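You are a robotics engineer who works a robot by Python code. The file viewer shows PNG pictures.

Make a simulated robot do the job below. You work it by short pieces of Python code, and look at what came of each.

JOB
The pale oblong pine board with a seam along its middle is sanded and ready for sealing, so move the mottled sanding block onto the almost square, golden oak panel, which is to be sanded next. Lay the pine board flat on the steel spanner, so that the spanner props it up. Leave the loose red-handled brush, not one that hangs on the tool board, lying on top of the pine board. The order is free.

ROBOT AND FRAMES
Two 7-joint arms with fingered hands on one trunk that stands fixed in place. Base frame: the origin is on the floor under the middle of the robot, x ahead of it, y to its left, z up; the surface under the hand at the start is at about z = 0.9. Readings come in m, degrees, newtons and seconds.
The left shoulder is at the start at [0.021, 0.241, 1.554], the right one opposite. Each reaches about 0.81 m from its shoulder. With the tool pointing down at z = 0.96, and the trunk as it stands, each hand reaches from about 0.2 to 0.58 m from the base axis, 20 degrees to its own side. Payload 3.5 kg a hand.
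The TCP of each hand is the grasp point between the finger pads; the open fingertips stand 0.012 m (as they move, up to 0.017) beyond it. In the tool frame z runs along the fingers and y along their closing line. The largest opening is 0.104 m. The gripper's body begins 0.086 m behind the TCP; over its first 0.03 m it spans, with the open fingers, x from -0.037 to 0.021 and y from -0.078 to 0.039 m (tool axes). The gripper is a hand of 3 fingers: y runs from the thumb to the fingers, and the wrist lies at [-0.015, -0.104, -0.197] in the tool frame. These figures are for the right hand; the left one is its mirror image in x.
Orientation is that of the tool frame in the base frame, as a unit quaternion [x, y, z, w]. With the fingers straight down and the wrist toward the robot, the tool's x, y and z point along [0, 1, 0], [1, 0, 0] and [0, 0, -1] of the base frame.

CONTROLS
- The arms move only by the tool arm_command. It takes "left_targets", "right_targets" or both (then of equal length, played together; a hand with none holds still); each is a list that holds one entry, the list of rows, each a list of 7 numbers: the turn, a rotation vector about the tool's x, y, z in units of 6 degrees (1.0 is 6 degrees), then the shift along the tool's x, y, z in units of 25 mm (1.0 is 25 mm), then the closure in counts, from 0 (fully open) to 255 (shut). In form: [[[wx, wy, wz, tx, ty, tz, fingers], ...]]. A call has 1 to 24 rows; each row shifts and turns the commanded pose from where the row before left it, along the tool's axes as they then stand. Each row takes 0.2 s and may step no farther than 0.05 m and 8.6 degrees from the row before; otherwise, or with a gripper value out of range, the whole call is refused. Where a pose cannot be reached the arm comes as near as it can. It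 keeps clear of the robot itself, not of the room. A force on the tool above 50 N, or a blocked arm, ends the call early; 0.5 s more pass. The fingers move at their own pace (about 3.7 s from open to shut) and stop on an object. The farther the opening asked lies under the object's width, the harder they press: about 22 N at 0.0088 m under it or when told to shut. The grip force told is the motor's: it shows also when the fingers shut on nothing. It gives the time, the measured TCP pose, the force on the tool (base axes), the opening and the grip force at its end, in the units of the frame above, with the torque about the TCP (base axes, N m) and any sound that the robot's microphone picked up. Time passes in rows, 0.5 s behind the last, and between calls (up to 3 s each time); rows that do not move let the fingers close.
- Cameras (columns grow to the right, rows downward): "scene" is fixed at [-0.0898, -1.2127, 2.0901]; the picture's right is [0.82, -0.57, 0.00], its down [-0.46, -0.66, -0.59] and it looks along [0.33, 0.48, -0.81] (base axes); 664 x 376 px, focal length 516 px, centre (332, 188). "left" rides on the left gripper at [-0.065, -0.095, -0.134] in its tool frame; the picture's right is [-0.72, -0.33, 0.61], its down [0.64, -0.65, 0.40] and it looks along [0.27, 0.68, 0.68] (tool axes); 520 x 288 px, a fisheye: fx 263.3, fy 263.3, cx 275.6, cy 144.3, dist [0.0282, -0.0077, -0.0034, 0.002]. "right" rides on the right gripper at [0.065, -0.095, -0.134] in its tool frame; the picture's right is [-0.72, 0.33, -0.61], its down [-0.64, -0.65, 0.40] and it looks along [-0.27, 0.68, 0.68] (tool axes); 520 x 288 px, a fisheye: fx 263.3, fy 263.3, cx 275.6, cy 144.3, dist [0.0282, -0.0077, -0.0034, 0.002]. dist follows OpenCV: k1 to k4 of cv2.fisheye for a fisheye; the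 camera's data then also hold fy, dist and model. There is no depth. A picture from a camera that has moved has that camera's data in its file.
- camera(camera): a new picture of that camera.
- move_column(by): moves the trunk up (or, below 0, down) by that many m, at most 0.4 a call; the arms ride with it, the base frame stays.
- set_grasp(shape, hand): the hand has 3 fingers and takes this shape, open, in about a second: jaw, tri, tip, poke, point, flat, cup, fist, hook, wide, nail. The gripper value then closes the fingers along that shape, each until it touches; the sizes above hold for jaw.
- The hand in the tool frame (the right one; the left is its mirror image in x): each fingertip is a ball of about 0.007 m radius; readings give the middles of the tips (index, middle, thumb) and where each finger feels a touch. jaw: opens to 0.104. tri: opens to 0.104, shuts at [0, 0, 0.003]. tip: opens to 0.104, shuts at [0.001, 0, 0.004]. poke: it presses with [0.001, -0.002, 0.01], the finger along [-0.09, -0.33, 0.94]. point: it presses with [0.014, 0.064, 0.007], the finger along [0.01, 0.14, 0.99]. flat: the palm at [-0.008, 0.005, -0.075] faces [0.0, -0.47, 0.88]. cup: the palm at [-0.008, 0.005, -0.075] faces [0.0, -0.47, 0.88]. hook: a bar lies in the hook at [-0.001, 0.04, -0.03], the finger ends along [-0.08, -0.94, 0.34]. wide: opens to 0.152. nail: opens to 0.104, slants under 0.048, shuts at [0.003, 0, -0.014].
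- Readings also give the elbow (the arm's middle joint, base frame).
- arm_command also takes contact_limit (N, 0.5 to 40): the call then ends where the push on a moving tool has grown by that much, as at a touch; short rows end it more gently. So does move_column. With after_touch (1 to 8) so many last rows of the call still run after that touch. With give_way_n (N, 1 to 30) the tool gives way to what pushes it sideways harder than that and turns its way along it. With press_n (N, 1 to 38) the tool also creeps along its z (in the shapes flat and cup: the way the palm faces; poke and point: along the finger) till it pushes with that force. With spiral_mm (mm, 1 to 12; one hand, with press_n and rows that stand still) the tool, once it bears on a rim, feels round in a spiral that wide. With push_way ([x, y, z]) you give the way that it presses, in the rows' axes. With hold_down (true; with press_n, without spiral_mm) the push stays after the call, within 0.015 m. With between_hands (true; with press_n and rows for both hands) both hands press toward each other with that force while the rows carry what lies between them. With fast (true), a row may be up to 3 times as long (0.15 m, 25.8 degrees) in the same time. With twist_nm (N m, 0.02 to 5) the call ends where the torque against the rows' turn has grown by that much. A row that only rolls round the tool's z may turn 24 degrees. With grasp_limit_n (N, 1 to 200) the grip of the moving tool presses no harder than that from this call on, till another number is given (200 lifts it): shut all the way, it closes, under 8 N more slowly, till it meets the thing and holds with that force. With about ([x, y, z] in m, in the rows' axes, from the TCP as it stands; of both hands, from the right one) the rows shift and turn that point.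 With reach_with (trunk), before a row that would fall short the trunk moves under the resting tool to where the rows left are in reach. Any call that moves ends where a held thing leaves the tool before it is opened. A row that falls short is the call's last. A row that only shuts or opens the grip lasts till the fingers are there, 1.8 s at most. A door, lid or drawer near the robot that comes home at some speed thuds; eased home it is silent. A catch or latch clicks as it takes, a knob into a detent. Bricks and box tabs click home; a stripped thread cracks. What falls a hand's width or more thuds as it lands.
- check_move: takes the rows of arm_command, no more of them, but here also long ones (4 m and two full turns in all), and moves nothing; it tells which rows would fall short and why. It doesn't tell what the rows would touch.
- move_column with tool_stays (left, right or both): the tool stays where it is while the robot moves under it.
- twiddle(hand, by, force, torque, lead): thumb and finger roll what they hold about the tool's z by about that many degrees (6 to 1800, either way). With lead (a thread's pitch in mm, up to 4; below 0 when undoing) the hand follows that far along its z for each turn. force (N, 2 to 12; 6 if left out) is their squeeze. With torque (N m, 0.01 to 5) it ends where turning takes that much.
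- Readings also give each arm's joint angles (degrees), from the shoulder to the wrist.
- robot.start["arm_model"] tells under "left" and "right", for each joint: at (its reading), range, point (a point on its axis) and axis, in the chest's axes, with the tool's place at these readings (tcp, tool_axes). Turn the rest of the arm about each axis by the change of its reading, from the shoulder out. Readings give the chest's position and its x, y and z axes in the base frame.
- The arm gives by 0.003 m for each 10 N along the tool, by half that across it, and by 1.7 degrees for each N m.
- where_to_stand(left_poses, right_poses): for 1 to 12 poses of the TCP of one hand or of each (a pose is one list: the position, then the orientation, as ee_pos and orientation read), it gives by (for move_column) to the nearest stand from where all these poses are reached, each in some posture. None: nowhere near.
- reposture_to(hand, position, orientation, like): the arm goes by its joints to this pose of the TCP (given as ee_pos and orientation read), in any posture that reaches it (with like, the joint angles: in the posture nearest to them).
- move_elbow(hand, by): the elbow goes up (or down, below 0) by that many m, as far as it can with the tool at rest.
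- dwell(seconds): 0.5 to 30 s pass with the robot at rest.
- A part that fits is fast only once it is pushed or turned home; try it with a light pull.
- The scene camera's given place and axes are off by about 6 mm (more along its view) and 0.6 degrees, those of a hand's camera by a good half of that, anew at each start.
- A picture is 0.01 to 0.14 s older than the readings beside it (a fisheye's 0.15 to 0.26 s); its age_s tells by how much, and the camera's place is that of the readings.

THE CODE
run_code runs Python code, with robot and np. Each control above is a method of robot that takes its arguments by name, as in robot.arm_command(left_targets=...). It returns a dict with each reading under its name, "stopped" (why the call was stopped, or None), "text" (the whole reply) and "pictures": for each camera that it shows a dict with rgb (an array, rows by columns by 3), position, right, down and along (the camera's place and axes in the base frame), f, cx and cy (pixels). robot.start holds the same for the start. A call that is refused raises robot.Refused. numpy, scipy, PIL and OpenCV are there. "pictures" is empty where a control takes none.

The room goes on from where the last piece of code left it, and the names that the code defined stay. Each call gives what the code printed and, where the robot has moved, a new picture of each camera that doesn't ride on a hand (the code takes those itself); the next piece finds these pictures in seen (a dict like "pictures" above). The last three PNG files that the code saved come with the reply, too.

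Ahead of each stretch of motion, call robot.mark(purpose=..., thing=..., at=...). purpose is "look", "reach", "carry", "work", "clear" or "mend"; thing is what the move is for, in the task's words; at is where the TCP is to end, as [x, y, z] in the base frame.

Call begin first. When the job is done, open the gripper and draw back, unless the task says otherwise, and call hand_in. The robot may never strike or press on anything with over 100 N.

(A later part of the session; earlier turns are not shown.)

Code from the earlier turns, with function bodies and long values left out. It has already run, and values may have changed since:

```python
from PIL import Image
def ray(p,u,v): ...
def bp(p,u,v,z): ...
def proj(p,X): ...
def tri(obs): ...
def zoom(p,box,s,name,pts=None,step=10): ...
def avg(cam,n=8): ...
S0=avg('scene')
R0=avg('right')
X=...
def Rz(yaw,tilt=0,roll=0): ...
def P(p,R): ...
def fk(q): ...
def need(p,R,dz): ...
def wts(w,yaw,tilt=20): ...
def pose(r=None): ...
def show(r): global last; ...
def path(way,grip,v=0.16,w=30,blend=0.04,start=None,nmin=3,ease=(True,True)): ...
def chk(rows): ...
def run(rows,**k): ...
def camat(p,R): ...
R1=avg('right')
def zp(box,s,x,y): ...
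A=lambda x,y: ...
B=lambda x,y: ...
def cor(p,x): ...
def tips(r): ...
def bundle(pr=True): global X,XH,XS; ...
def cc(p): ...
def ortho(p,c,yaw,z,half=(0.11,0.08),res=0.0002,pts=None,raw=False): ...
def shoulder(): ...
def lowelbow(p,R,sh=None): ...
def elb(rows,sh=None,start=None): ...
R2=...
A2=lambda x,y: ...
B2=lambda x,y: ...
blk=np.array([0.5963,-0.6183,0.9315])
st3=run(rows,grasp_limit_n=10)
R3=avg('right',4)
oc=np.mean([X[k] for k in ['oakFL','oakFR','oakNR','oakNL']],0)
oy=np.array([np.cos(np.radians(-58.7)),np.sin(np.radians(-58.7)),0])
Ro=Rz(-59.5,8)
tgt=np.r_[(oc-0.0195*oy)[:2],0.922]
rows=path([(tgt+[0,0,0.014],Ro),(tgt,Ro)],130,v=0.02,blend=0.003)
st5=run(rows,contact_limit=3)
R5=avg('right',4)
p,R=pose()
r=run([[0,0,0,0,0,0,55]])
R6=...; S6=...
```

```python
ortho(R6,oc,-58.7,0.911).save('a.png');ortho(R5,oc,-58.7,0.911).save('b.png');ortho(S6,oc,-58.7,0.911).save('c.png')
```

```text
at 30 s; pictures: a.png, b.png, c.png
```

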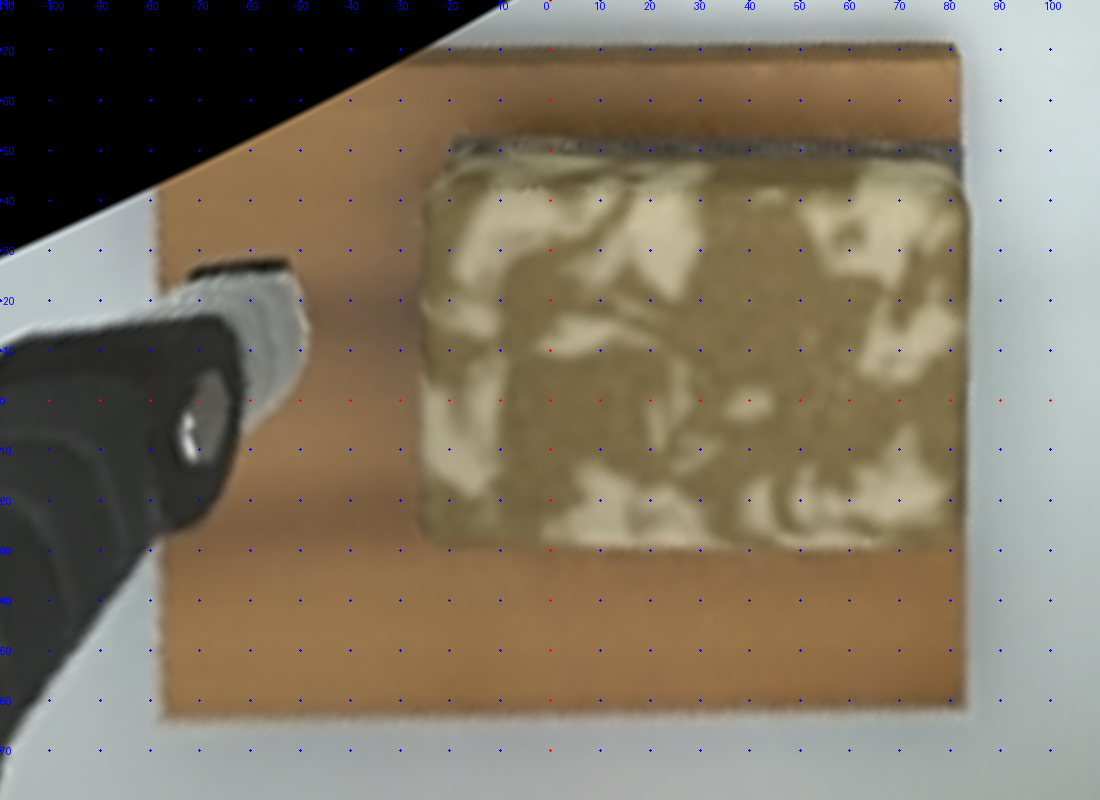

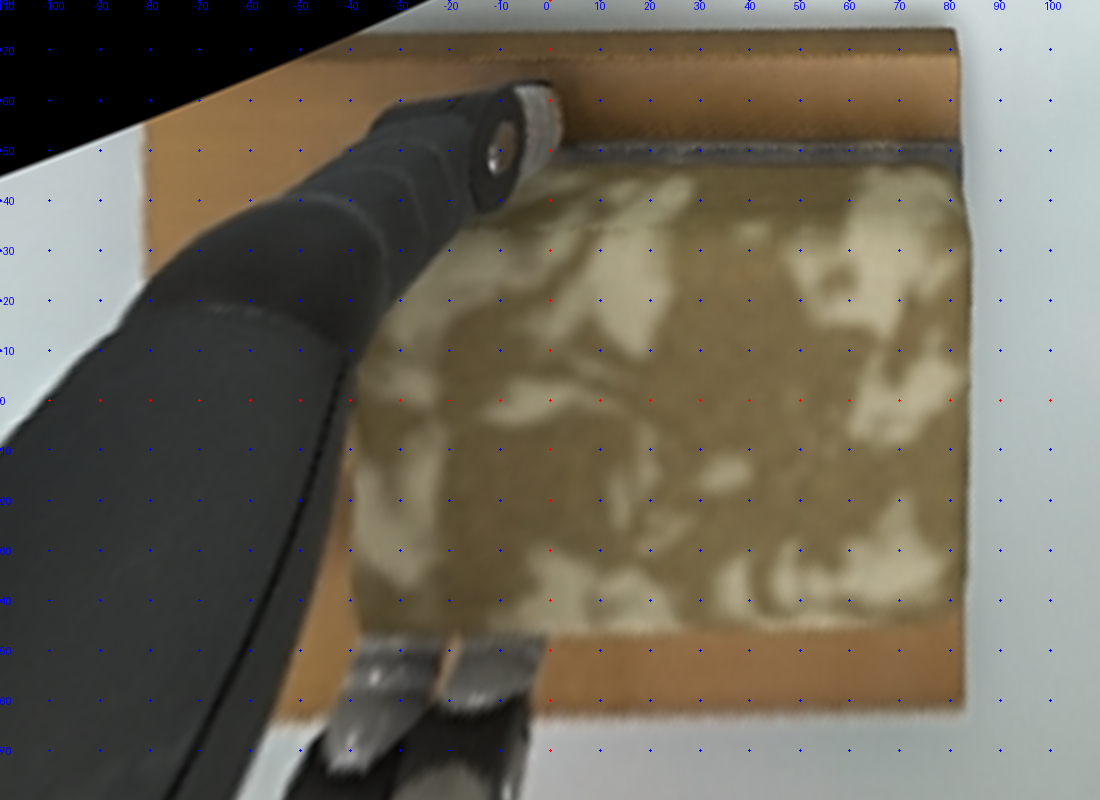

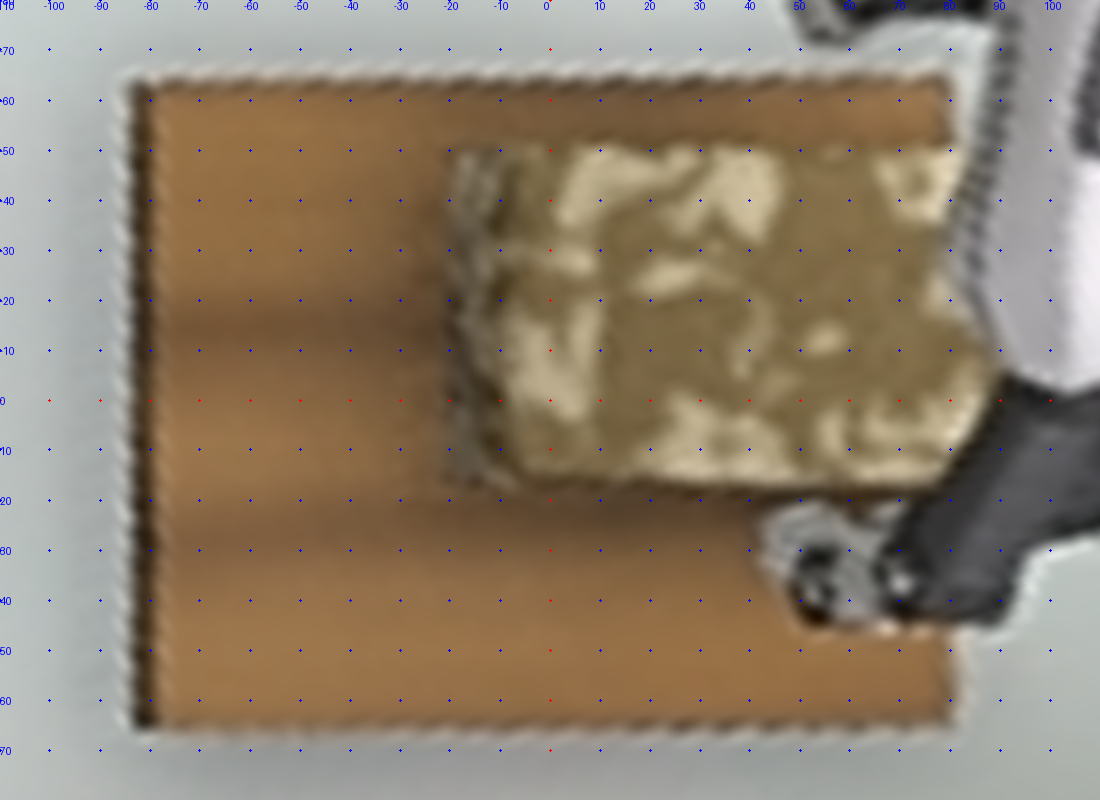

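```python
ortho(R3,blk,-45,0.9145).save('a.png');ortho(R2,blk,-45,0.9145).save('b.png');ortho(S6,blk,-45,0.9145,half=(0.13,0.1)).save('c.png')
print(st3['text'])
```

```text
t: 20.1
left_ee_pos: [0.2539, -0.0298, 0.6753]
left_orientation: [0.703, 0.703, -0.08, -0.08]
left_force: [-0.7, 0.6, 0.2]
left_torque: [0.0, 0.01, -0.03]
left_grip_width: 0.1036
left_finger_force: 0.1
left_shape: jaw
left_fingertips: [[-0.006, 0.0579, 0.0029], [0.0112, 0.0586, 0.0046], [0.0004, -0.0585, 0.0022]]
left_joint angles: [14.8, 7.3, -72.2, 105.4, -15.0, -92.8, 71.0]
left_elbow: [0.1157, 0.2523, 0.873]
right_ee_pos: [0.5945, -0.6196, 0.9317]
right_orientation: [0.923, 0.378, 0.025, 0.064]
right_force: [0.3, -0.2, 1.4]
right_torque: [0.01, 0.06, -0.02]
right_grip_width: 0.0612
right_finger_force: 9.3
right_shape: jaw
right_fingertips: [[0.0062, 0.039, 0.0041], [-0.0109, 0.0391, 0.0044], [0.0002, -0.0385, 0.0026]]
right_touch: [[0.0067, 0.0338, 0.0042], [-0.0113, 0.0337, 0.0025], [-0.0003, -0.0339, 0.0055]]
right_joint angles: [51.3, 49.3, -11.2, 67.1, 20.8, -71.3, 34.5]
right_elbow: [0.2306, -0.4624, 1.0437]
right joints allow a turn about the tool's z of: [60.0, -60.0]
trunk travel left (down, up): [-0.268, 0.486]
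chest position: [0.056, -0.0002, 1.1732]
chest axes: [[0.988, 0.0, -0.1543], [0.0, 1.0, -0.0001], [0.1543, 0.0001, 0.988]]
at 30 s; pictures: a.png, b.png, c.png
```

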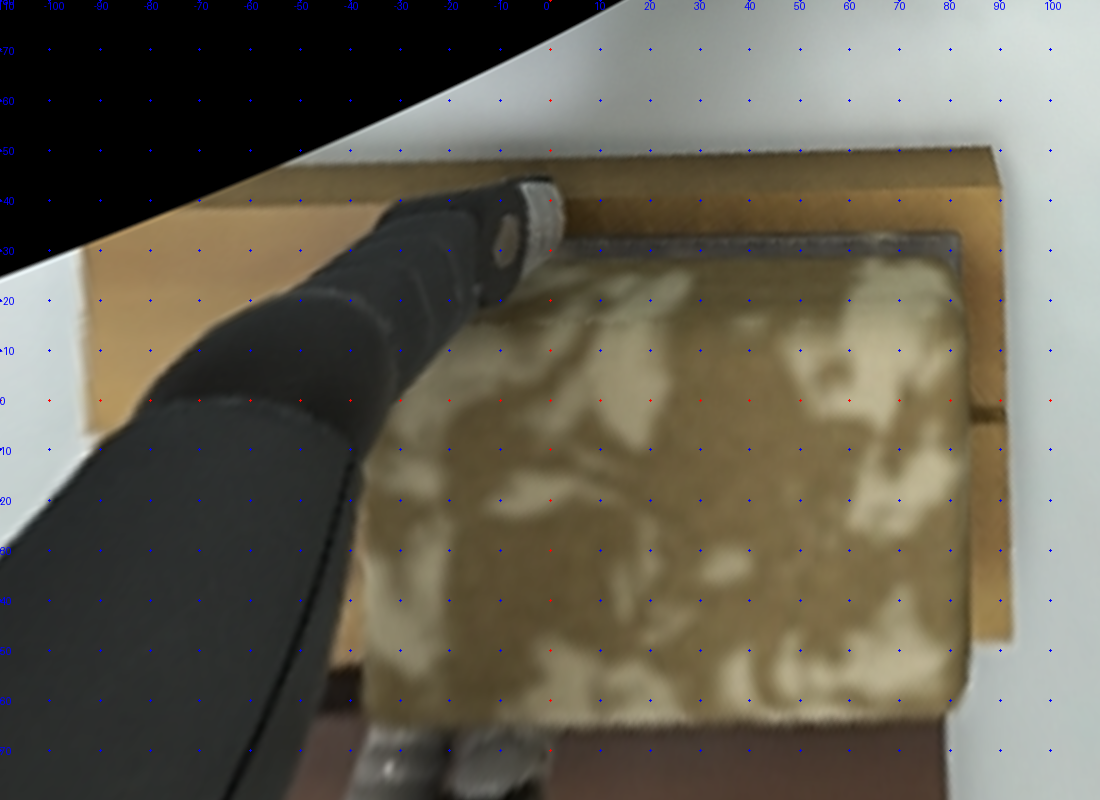

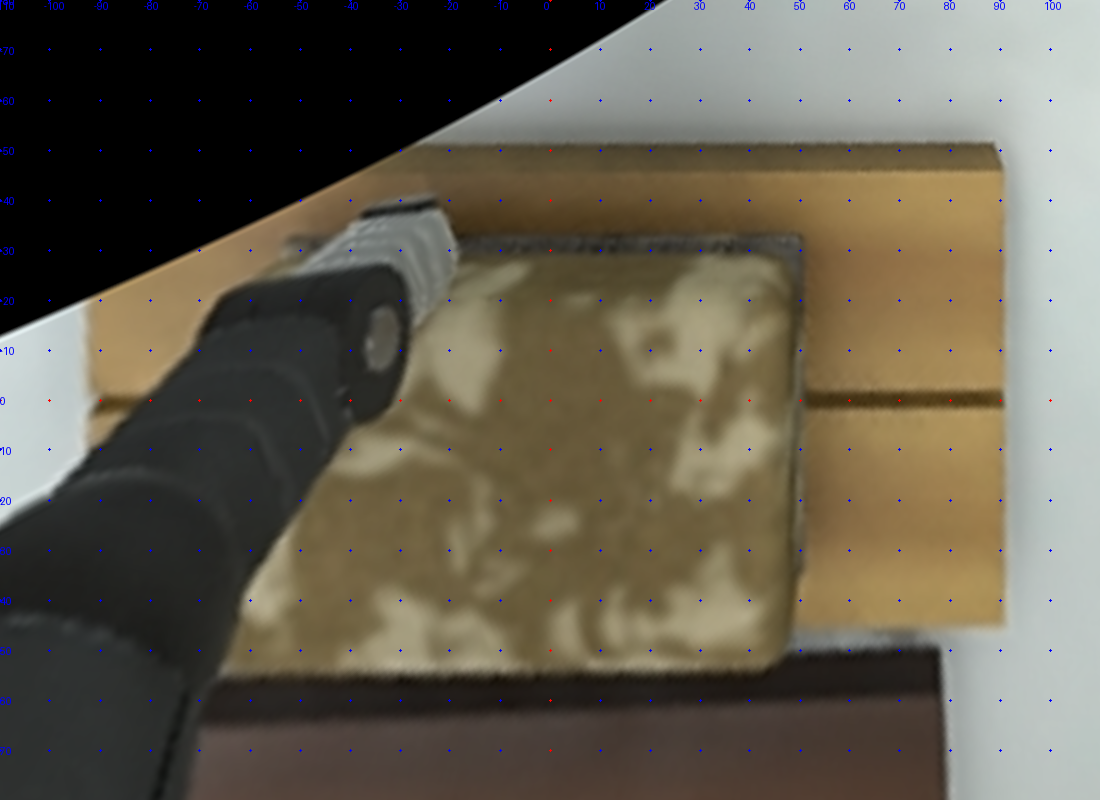

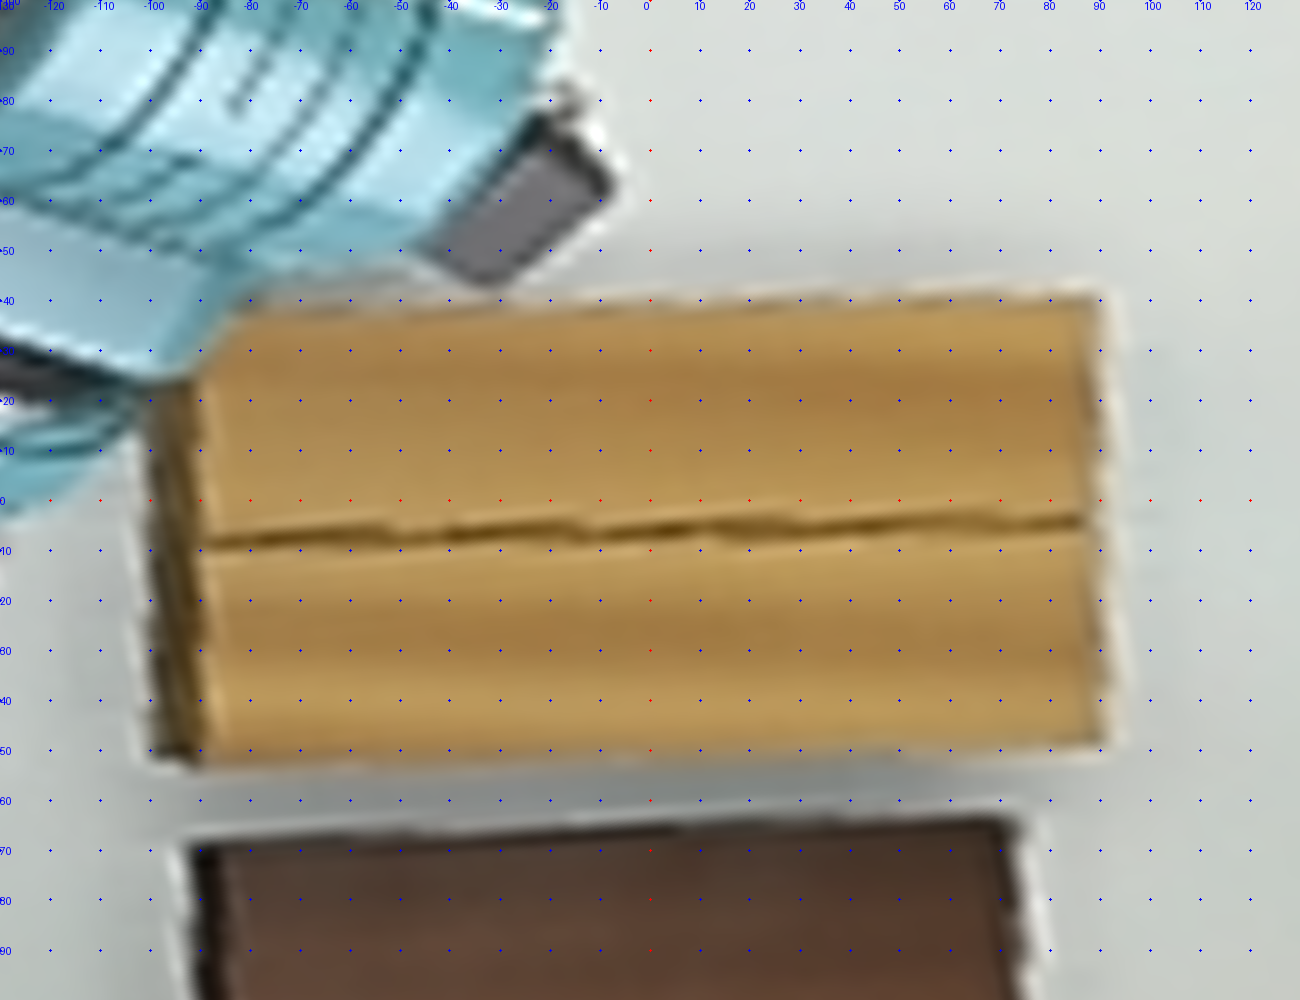

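```python
def exy(yaw):
    a=np.radians(yaw);return np.array([-np.sin(a),np.cos(a),0]),np.array([np.cos(a),np.sin(a),0])
byaw=-43.5;bex,bey=exy(byaw);bc=np.array([0.5998,-0.6226,0.9145]);Rp=Rz(byaw)
hov=np.r_[(bc-0.0066*bey+0.001*bex)[:2],0.938]
rows=path([(hov+[-0.01,-0.005,0.05],Rp),(hov,Rp)],0,blend=0.035);chk(rows);e=elb(rows)
if e>0.99:
    robot.mark(purpose='reach',thing='pine board',at=np.r_[hov[:2],0.9125].tolist())
    st7=run(rows);R7=avg('right');S7=avg('scene');print(tips(st7))
    zoom(R7,(0,0,520,288),3,'a.png',step=50,pts=proj(cc(R7),tips(st7)))
    ortho(R7,bc,byaw,0.9145).save('b.png');ortho(S7,bc,byaw,0.9145).save('c.png')
    print((tips(st7)-bc)@np.array([bex,bey,[0,0,1]]).T)
```

```text
every row is in reach
right fingertips at the last pose, as now bent (base frame): [[0.634, -0.645, 0.937], [0.624, -0.658, 0.937], [0.561, -0.583, 0.938]]
rows 14 lowest possible elbow [1.0768 0.4841 0.5505] max reach 0.5792196471683275
stopped: None
t: 33.5
left_ee_pos: [0.2537, -0.0299, 0.7153]
left_force: [0.3, -0.5, -0.5]
right_ee_pos: [0.5973, -0.6169, 0.9401]
right_orientation: [0.919, 0.394, 0.001, 0.001]
right_force: [0.7, 0.1, 0.6]
right_torque: [0.03, 0.02, 0.01]
right_grip_width: 0.0961
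right_finger_force: 0.0
right_shape: jaw
right_fingertips: [[0.0061, 0.0583, 0.0027], [-0.0106, 0.0598, 0.0032], [0.0001, -0.0597, 0.0022]]
right_joint angles: [58.4, 40.0, -3.3, 49.4, 14.9, -70.3, 20.6]
right_elbow: [0.2662, -0.4329, 1.0873]
right joints allow a turn about the tool's z of: [40.0, -40.0]
trunk travel left (down, up): [-0.307, 0.447]
chest position: [0.045, -0.0002, 1.2131]
chest axes: [[0.9926, 0.0, -0.1215], [0.0, 1.0, 0.0], [0.1215, 0.0, 0.9926]]
[[ 0.6437 -0.6527  0.9376]
 [ 0.6333 -0.6658  0.937 ]
 [ 0.5541 -0.5757  0.9377]]
[[ 0.0084  0.0526  0.0231]
 [-0.0083  0.0541  0.0225]
 [ 0.0026 -0.0654  0.0232]]
at 34 s; pictures: scene, a.png, b.png, c.png
```

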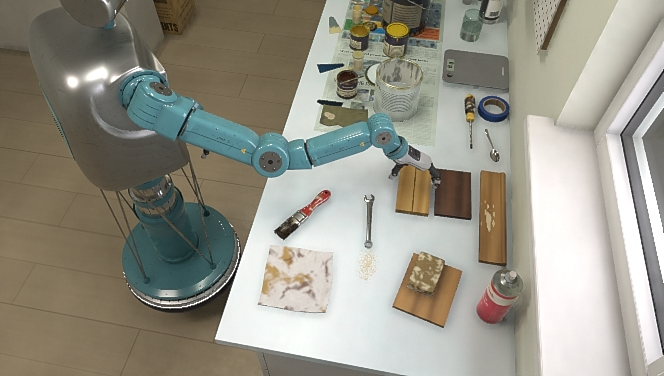

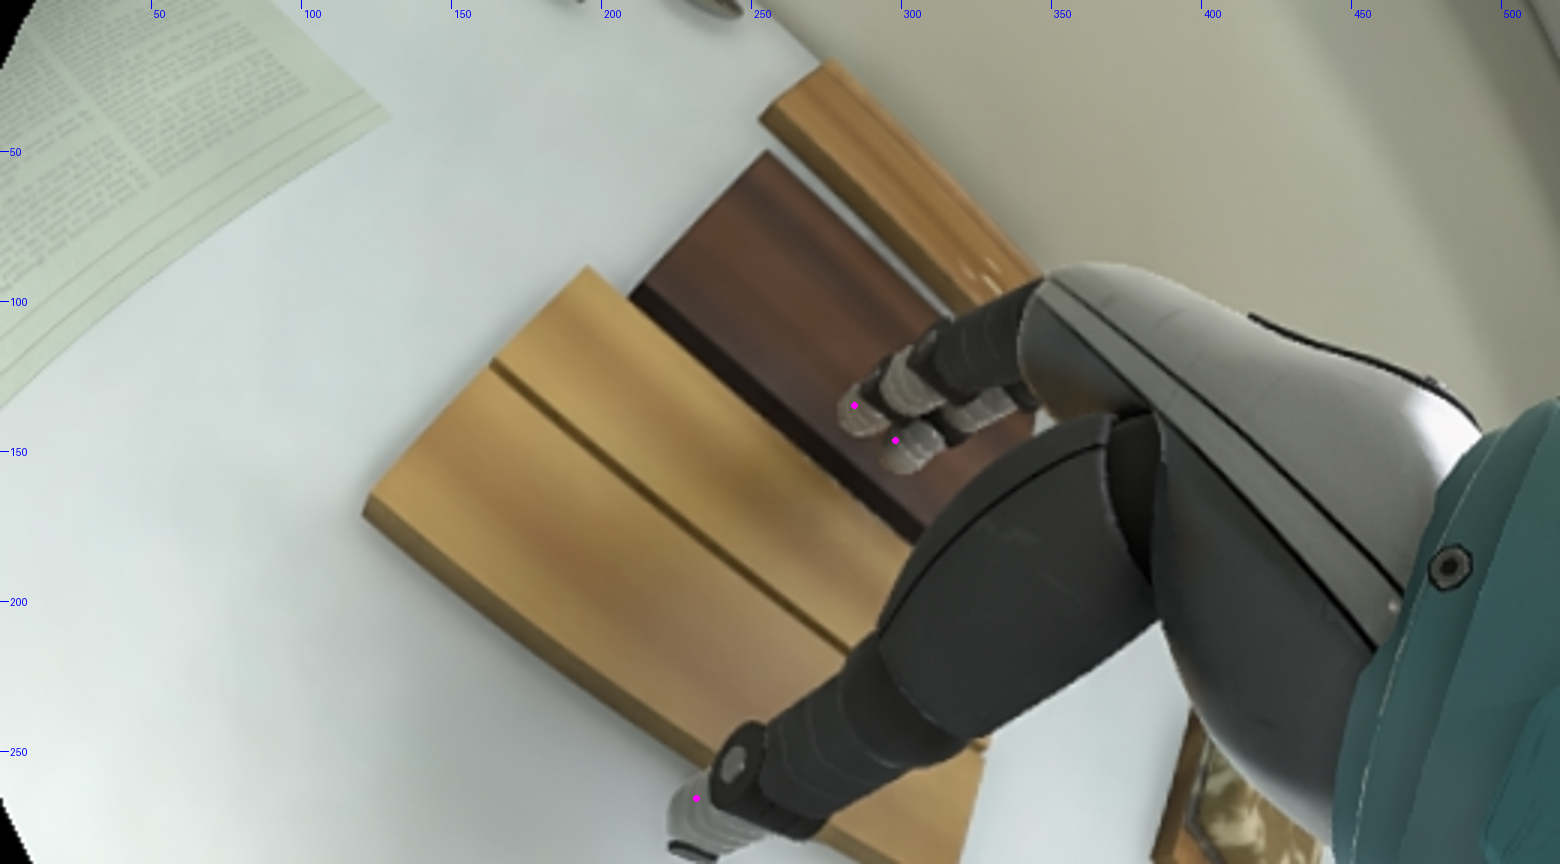

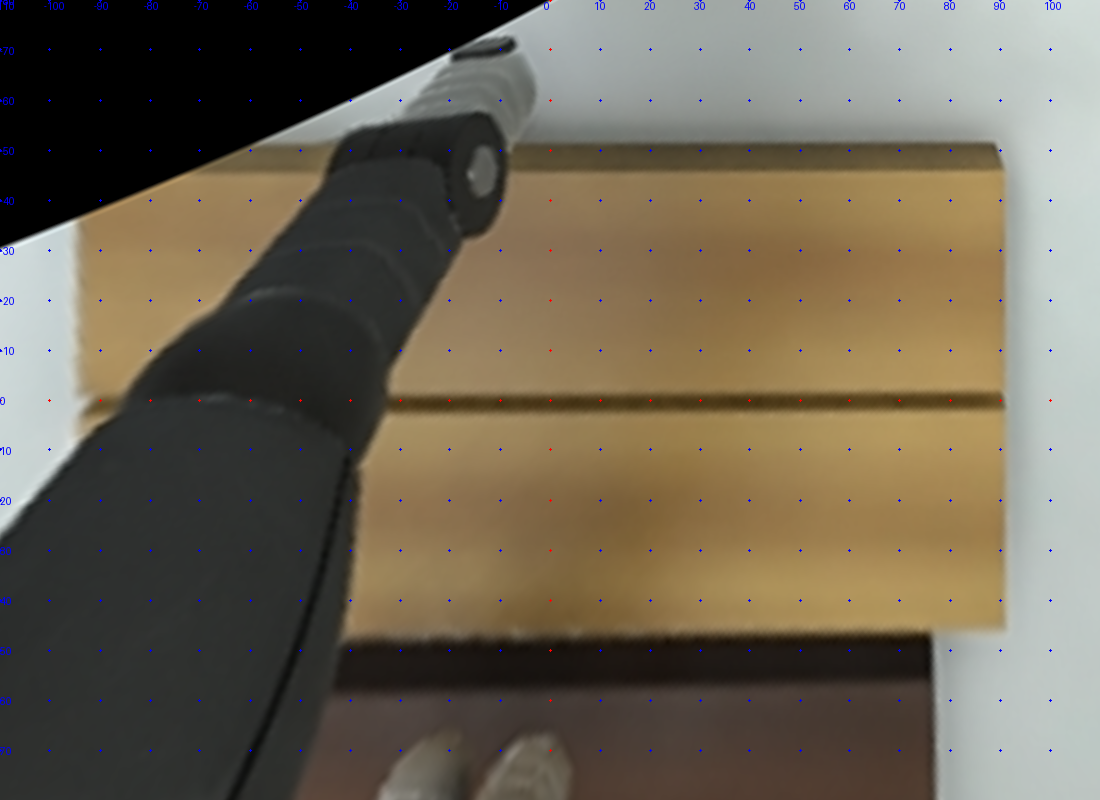

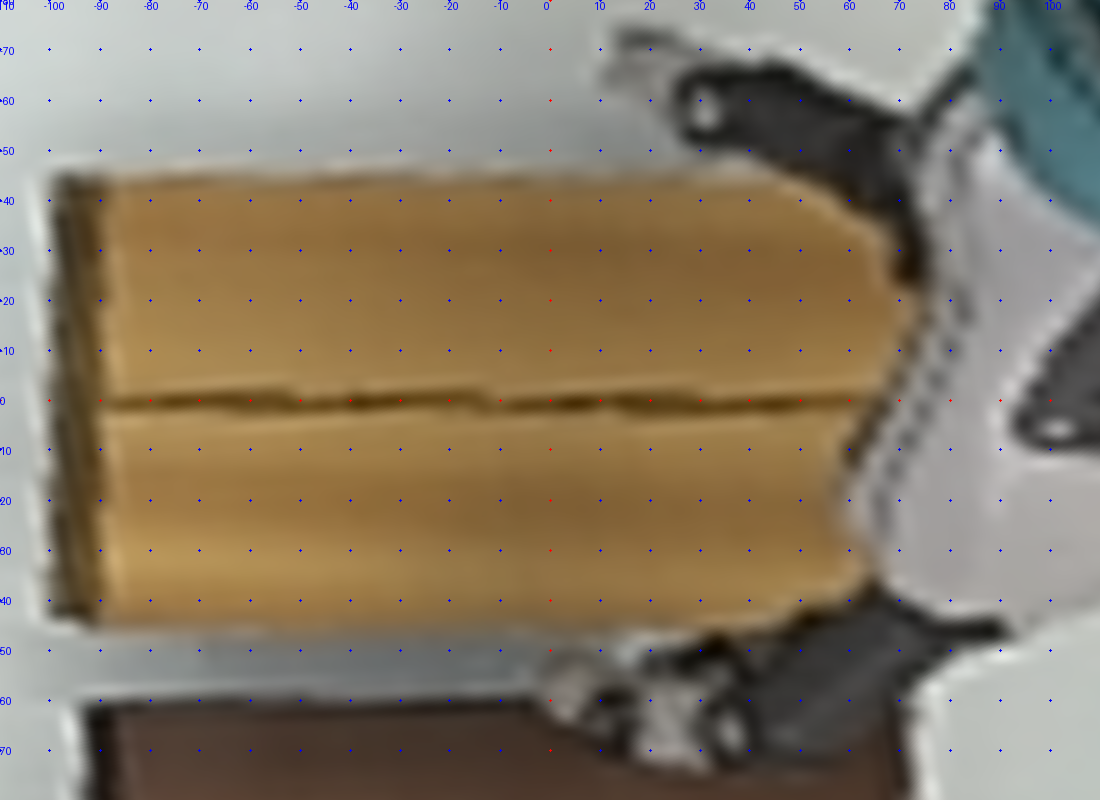

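```python
p,R=pose()
a=np.r_[(p-0.0012*bey-0.001*bex)[:2],0.921];b=np.r_[(p-0.0028*bey-0.001*bex)[:2],0.9128]
rows=path([(a,Rp),(b,Rp)],0,v=0.022,blend=0.002);elb(rows)
st8=run(rows,contact_limit=6)
R8=avg('right');S8=avg('scene')
print((tips(st8)-bc)@np.array([bex,bey,[0,0,1]]).T)
zoom(R8,(100,40,380,288),4,'a.png',step=50,pts=proj(cc(R8),tips(st8)))
ortho(R8,bc,byaw,0.9145).save('b.png');ortho(S8,bc,byaw,0.9145).save('c.png')
```

```text
rows 9 lowest possible elbow [1.0674 0.4794 0.5528] max reach 0.5528227406660849
stopped: None
t: 38.6
left_ee_pos: [0.2537, -0.0299, 0.7153]
left_force: [-0.5, 0.0, -0.2]
right_ee_pos: [0.5922, -0.615, 0.9138]
right_orientation: [0.919, 0.394, 0.001, 0.001]
right_force: [0.1, -0.7, 0.6]
right_torque: [0.02, -0.01, 0.02]
right_grip_width: 0.0961
right_finger_force: 0.0
right_shape: jaw
right_fingertips: [[0.0065, 0.0594, 0.0016], [-0.0106, 0.0598, 0.0032], [0.0001, -0.0597, 0.0022]]
right_joint angles: [55.3, 39.4, -2.7, 49.0, 14.9, -67.3, 21.4]
right_elbow: [0.2574, -0.4319, 1.0745]
right joints allow a turn about the tool's z of: [40.0, -40.0]
trunk travel left (down, up): [-0.307, 0.447]
chest position: [0.045, -0.0002, 1.2131]
chest axes: [[0.9926, 0.0, -0.1216], [0.0, 1.0, 0.0], [0.1216, 0.0, 0.9926]]
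[[ 0.0067  0.0487 -0.0021]
 [-0.0104  0.049  -0.0038]
 [ 0.0005 -0.0704 -0.0031]]
at 39 s; pictures: scene, a.png, b.png, c.png
```

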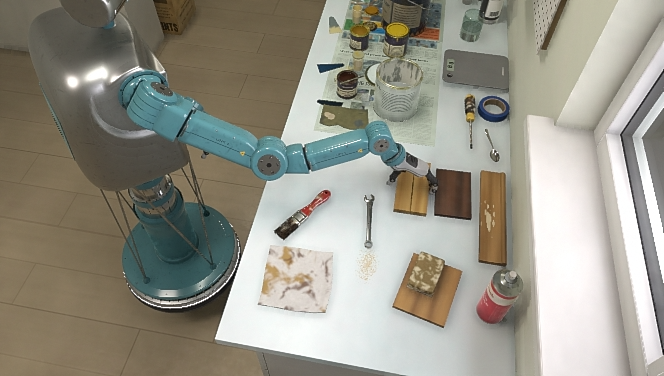

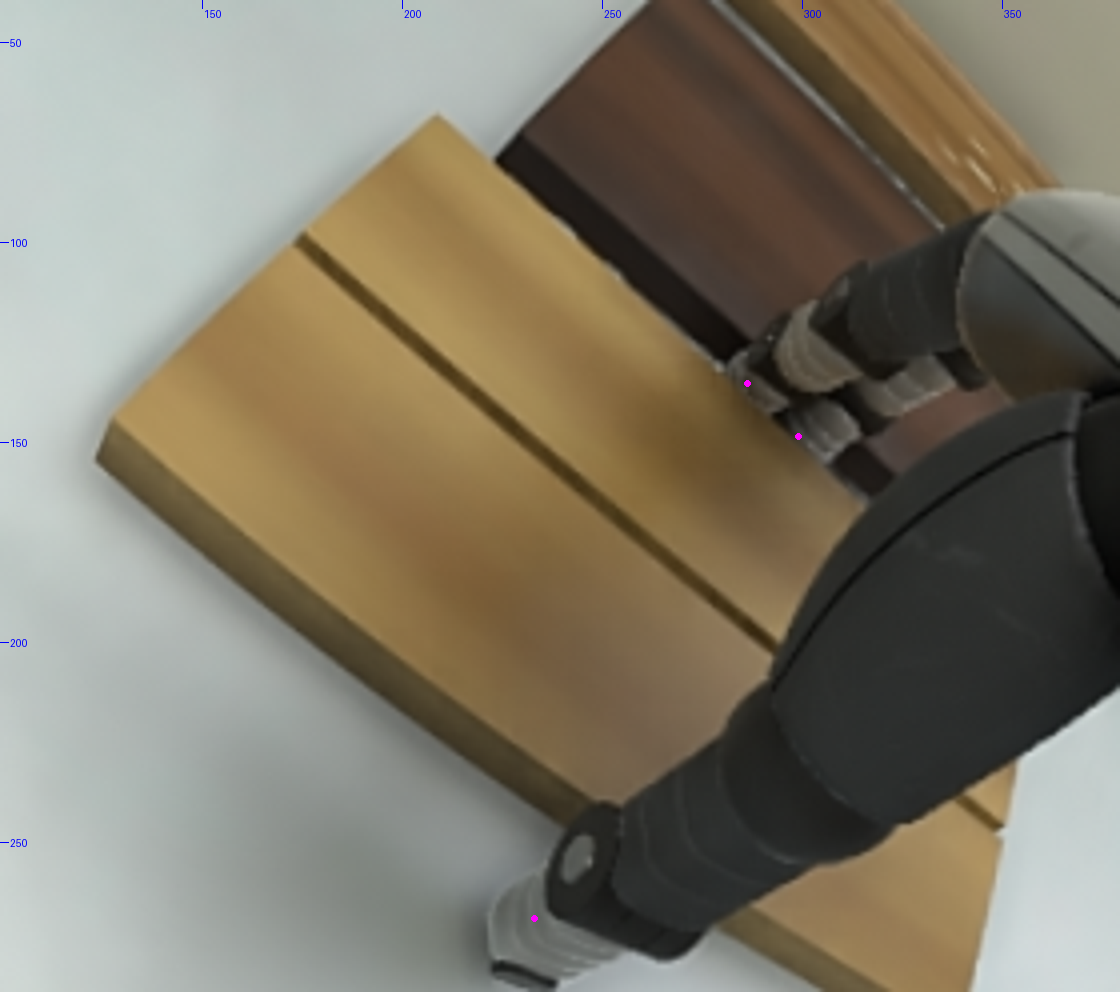

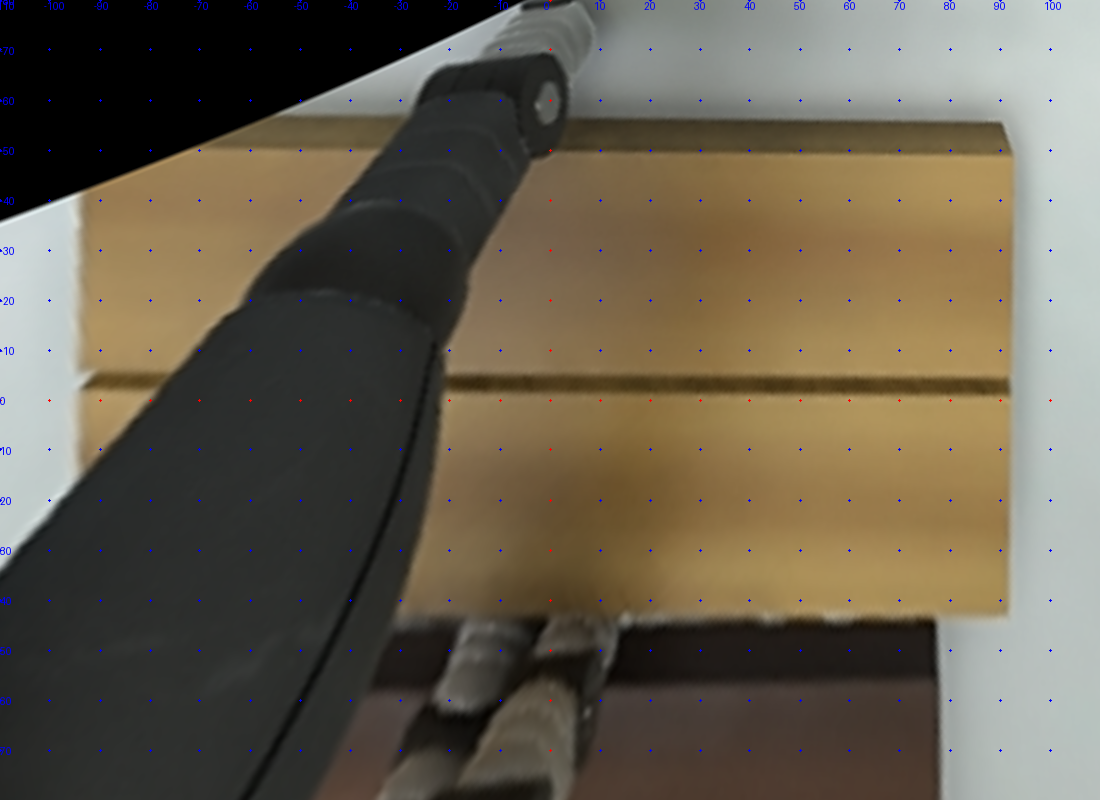

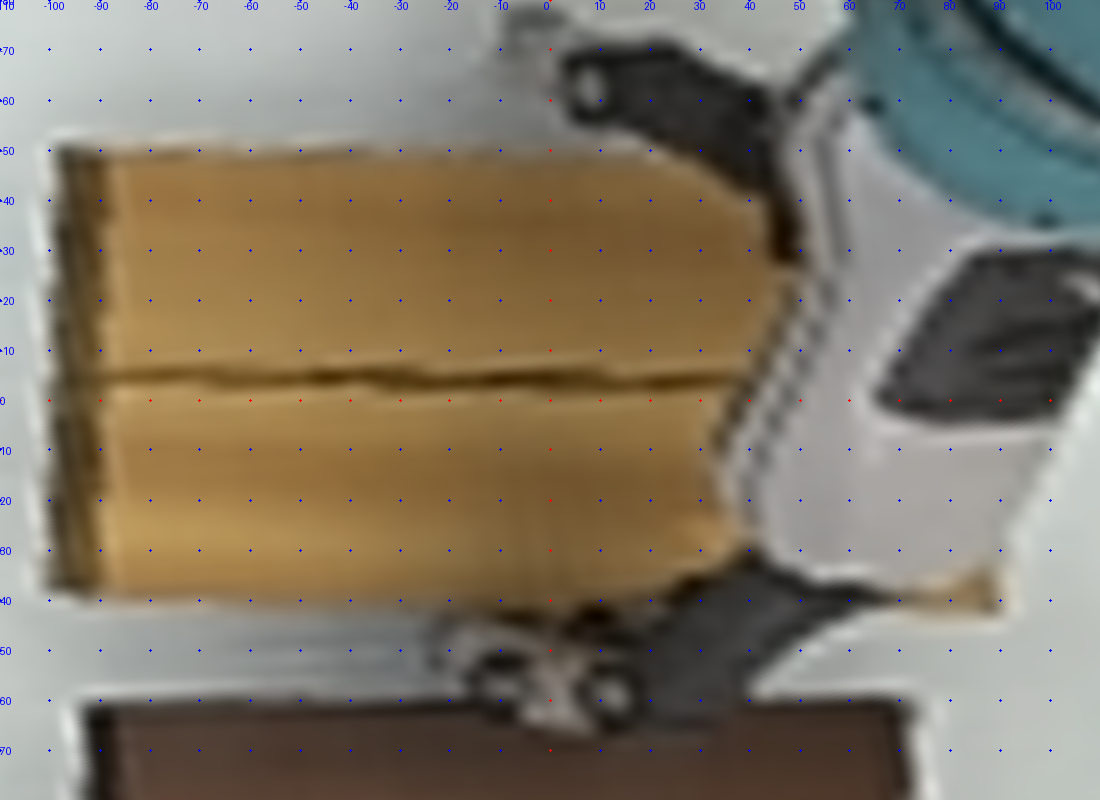

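```python
rows=[[0,0,0,0,0.02,0.045,10],[0,0,0,0,0.04,0.045,20],[0,0,0,0,0,0,80]]
st9=run(rows,grasp_limit_n=14)
R9=avg('right');S9=avg('scene')
print((tips(st9)-bc)@np.array([bex,bey,[0,0,1]]).T)
zoom(R9,(100,40,380,288),4,'a.png',step=50,pts=proj(cc(R9),tips(st9)))
ortho(R9,bc,byaw,0.9145).save('b.png');ortho(S9,bc,byaw,0.9145).save('c.png')
```

```text
stopped: None
t: 42.7
left_ee_pos: [0.2546, -0.0303, 0.7153]
left_force: [0.1, -0.4, 0.2]
right_ee_pos: [0.5945, -0.6153, 0.9125]
right_orientation: [0.919, 0.394, 0.001, 0.001]
right_force: [0.4, 0.2, -0.6]
right_torque: [0.04, 0.03, -0.01]
right_grip_width: 0.0884
right_finger_force: 14.4
right_shape: jaw
right_fingertips: [[0.0067, 0.0517, 0.0039], [-0.011, 0.0523, 0.0045], [0.0003, -0.0493, 0.0029]]
right_touch: [[0.0071, 0.0464, -0.0024], [-0.0111, 0.0467, 0.0037], [0.0, -0.0428, 0.0005]]
right_joint angles: [55.7, 39.3, -2.8, 48.1, 14.8, -66.7, 21.2]
right_elbow: [0.2572, -0.4274, 1.0768]
right joints allow a turn about the tool's z of: [40.0, -40.0]
trunk travel left (down, up): [-0.307, 0.447]
chest position: [0.0449, -0.0001, 1.2131]
chest axes: [[0.9926, 0.0, -0.1215], [0.0, 1.0, -0.0001], [0.1215, 0.0001, 0.9926]]
[[ 0.0083  0.0429 -0.0058]
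 [-0.0094  0.0434 -0.0064]
 [ 0.002  -0.0582 -0.005 ]]
at 43 s; pictures: scene, a.png, b.png, c.png
```

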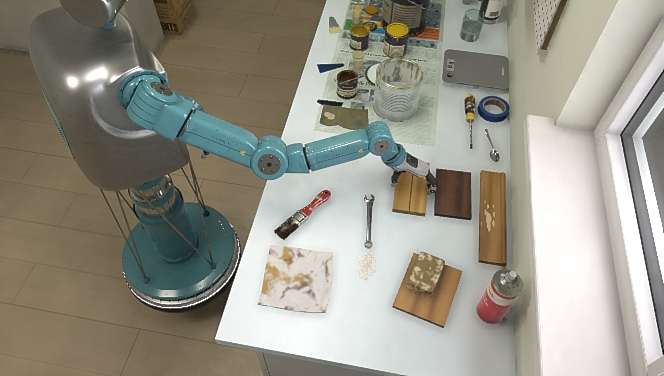

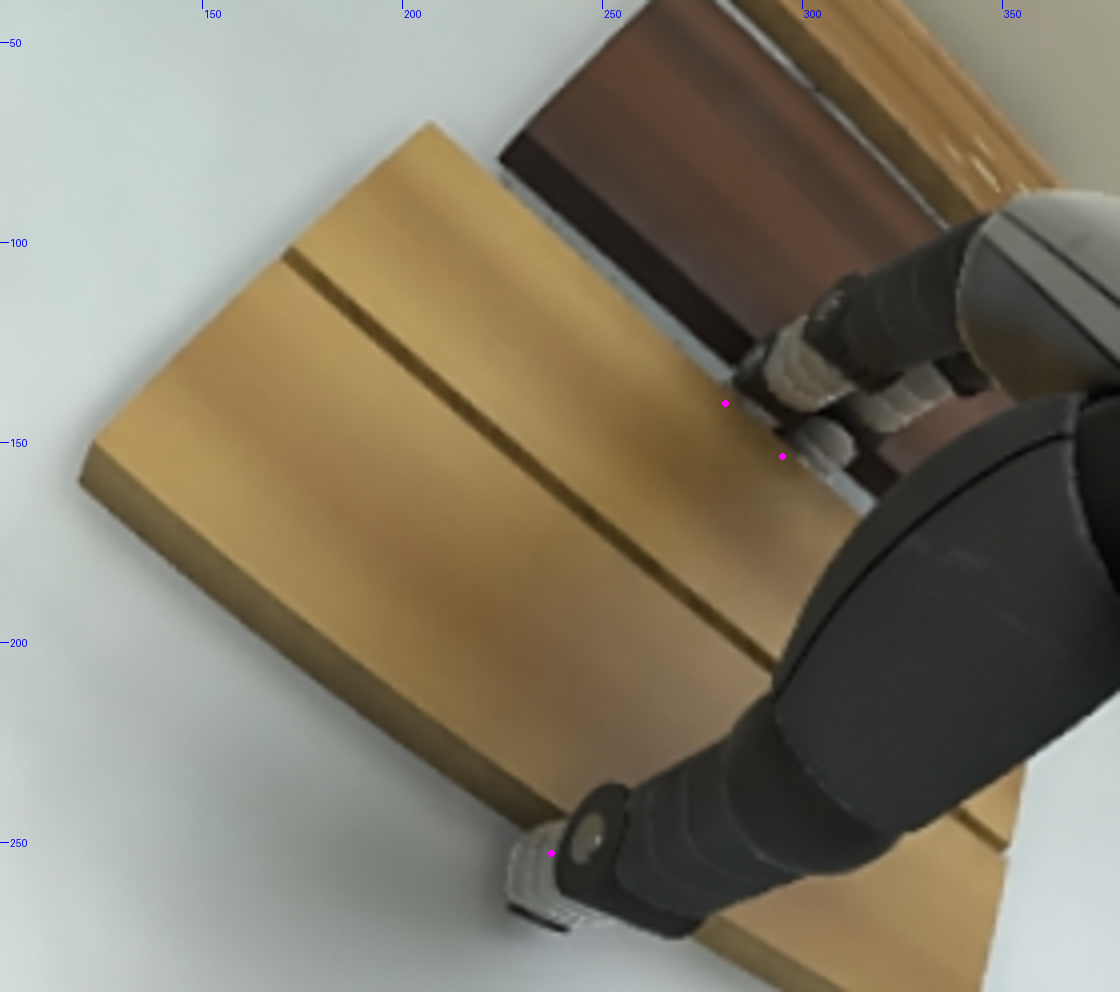

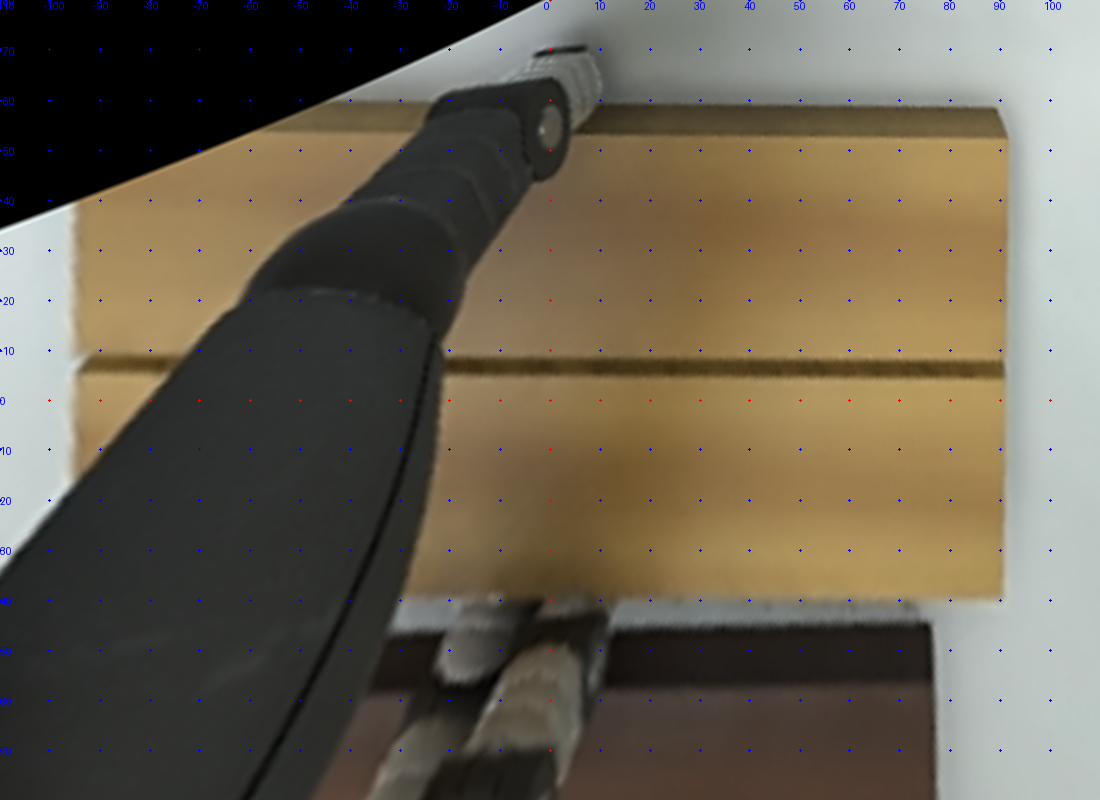

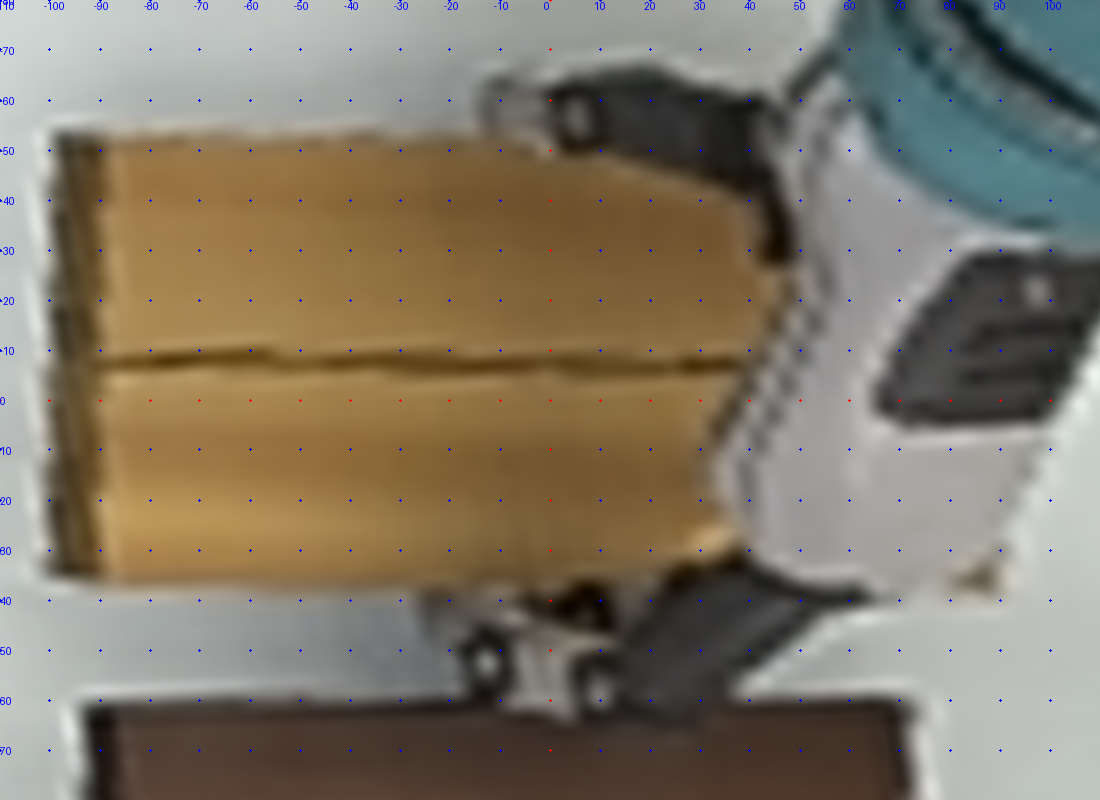

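```python
sc=np.array([0.4275,-0.640,0.905]);syaw=-37.8
ims=[ortho(p_,sc,syaw,0.9055,half=(0.11,0.03),res=0.00015) for p_ in (S0,S9,R0,R1)]
W=Image.new('RGB',(ims[0].width,ims[0].height*4))
for i,m in enumerate(ims): W.paste(m,(0,i*m.height))
W.save('a.png')
```

```text
at 43 s; pictures: a.png
```

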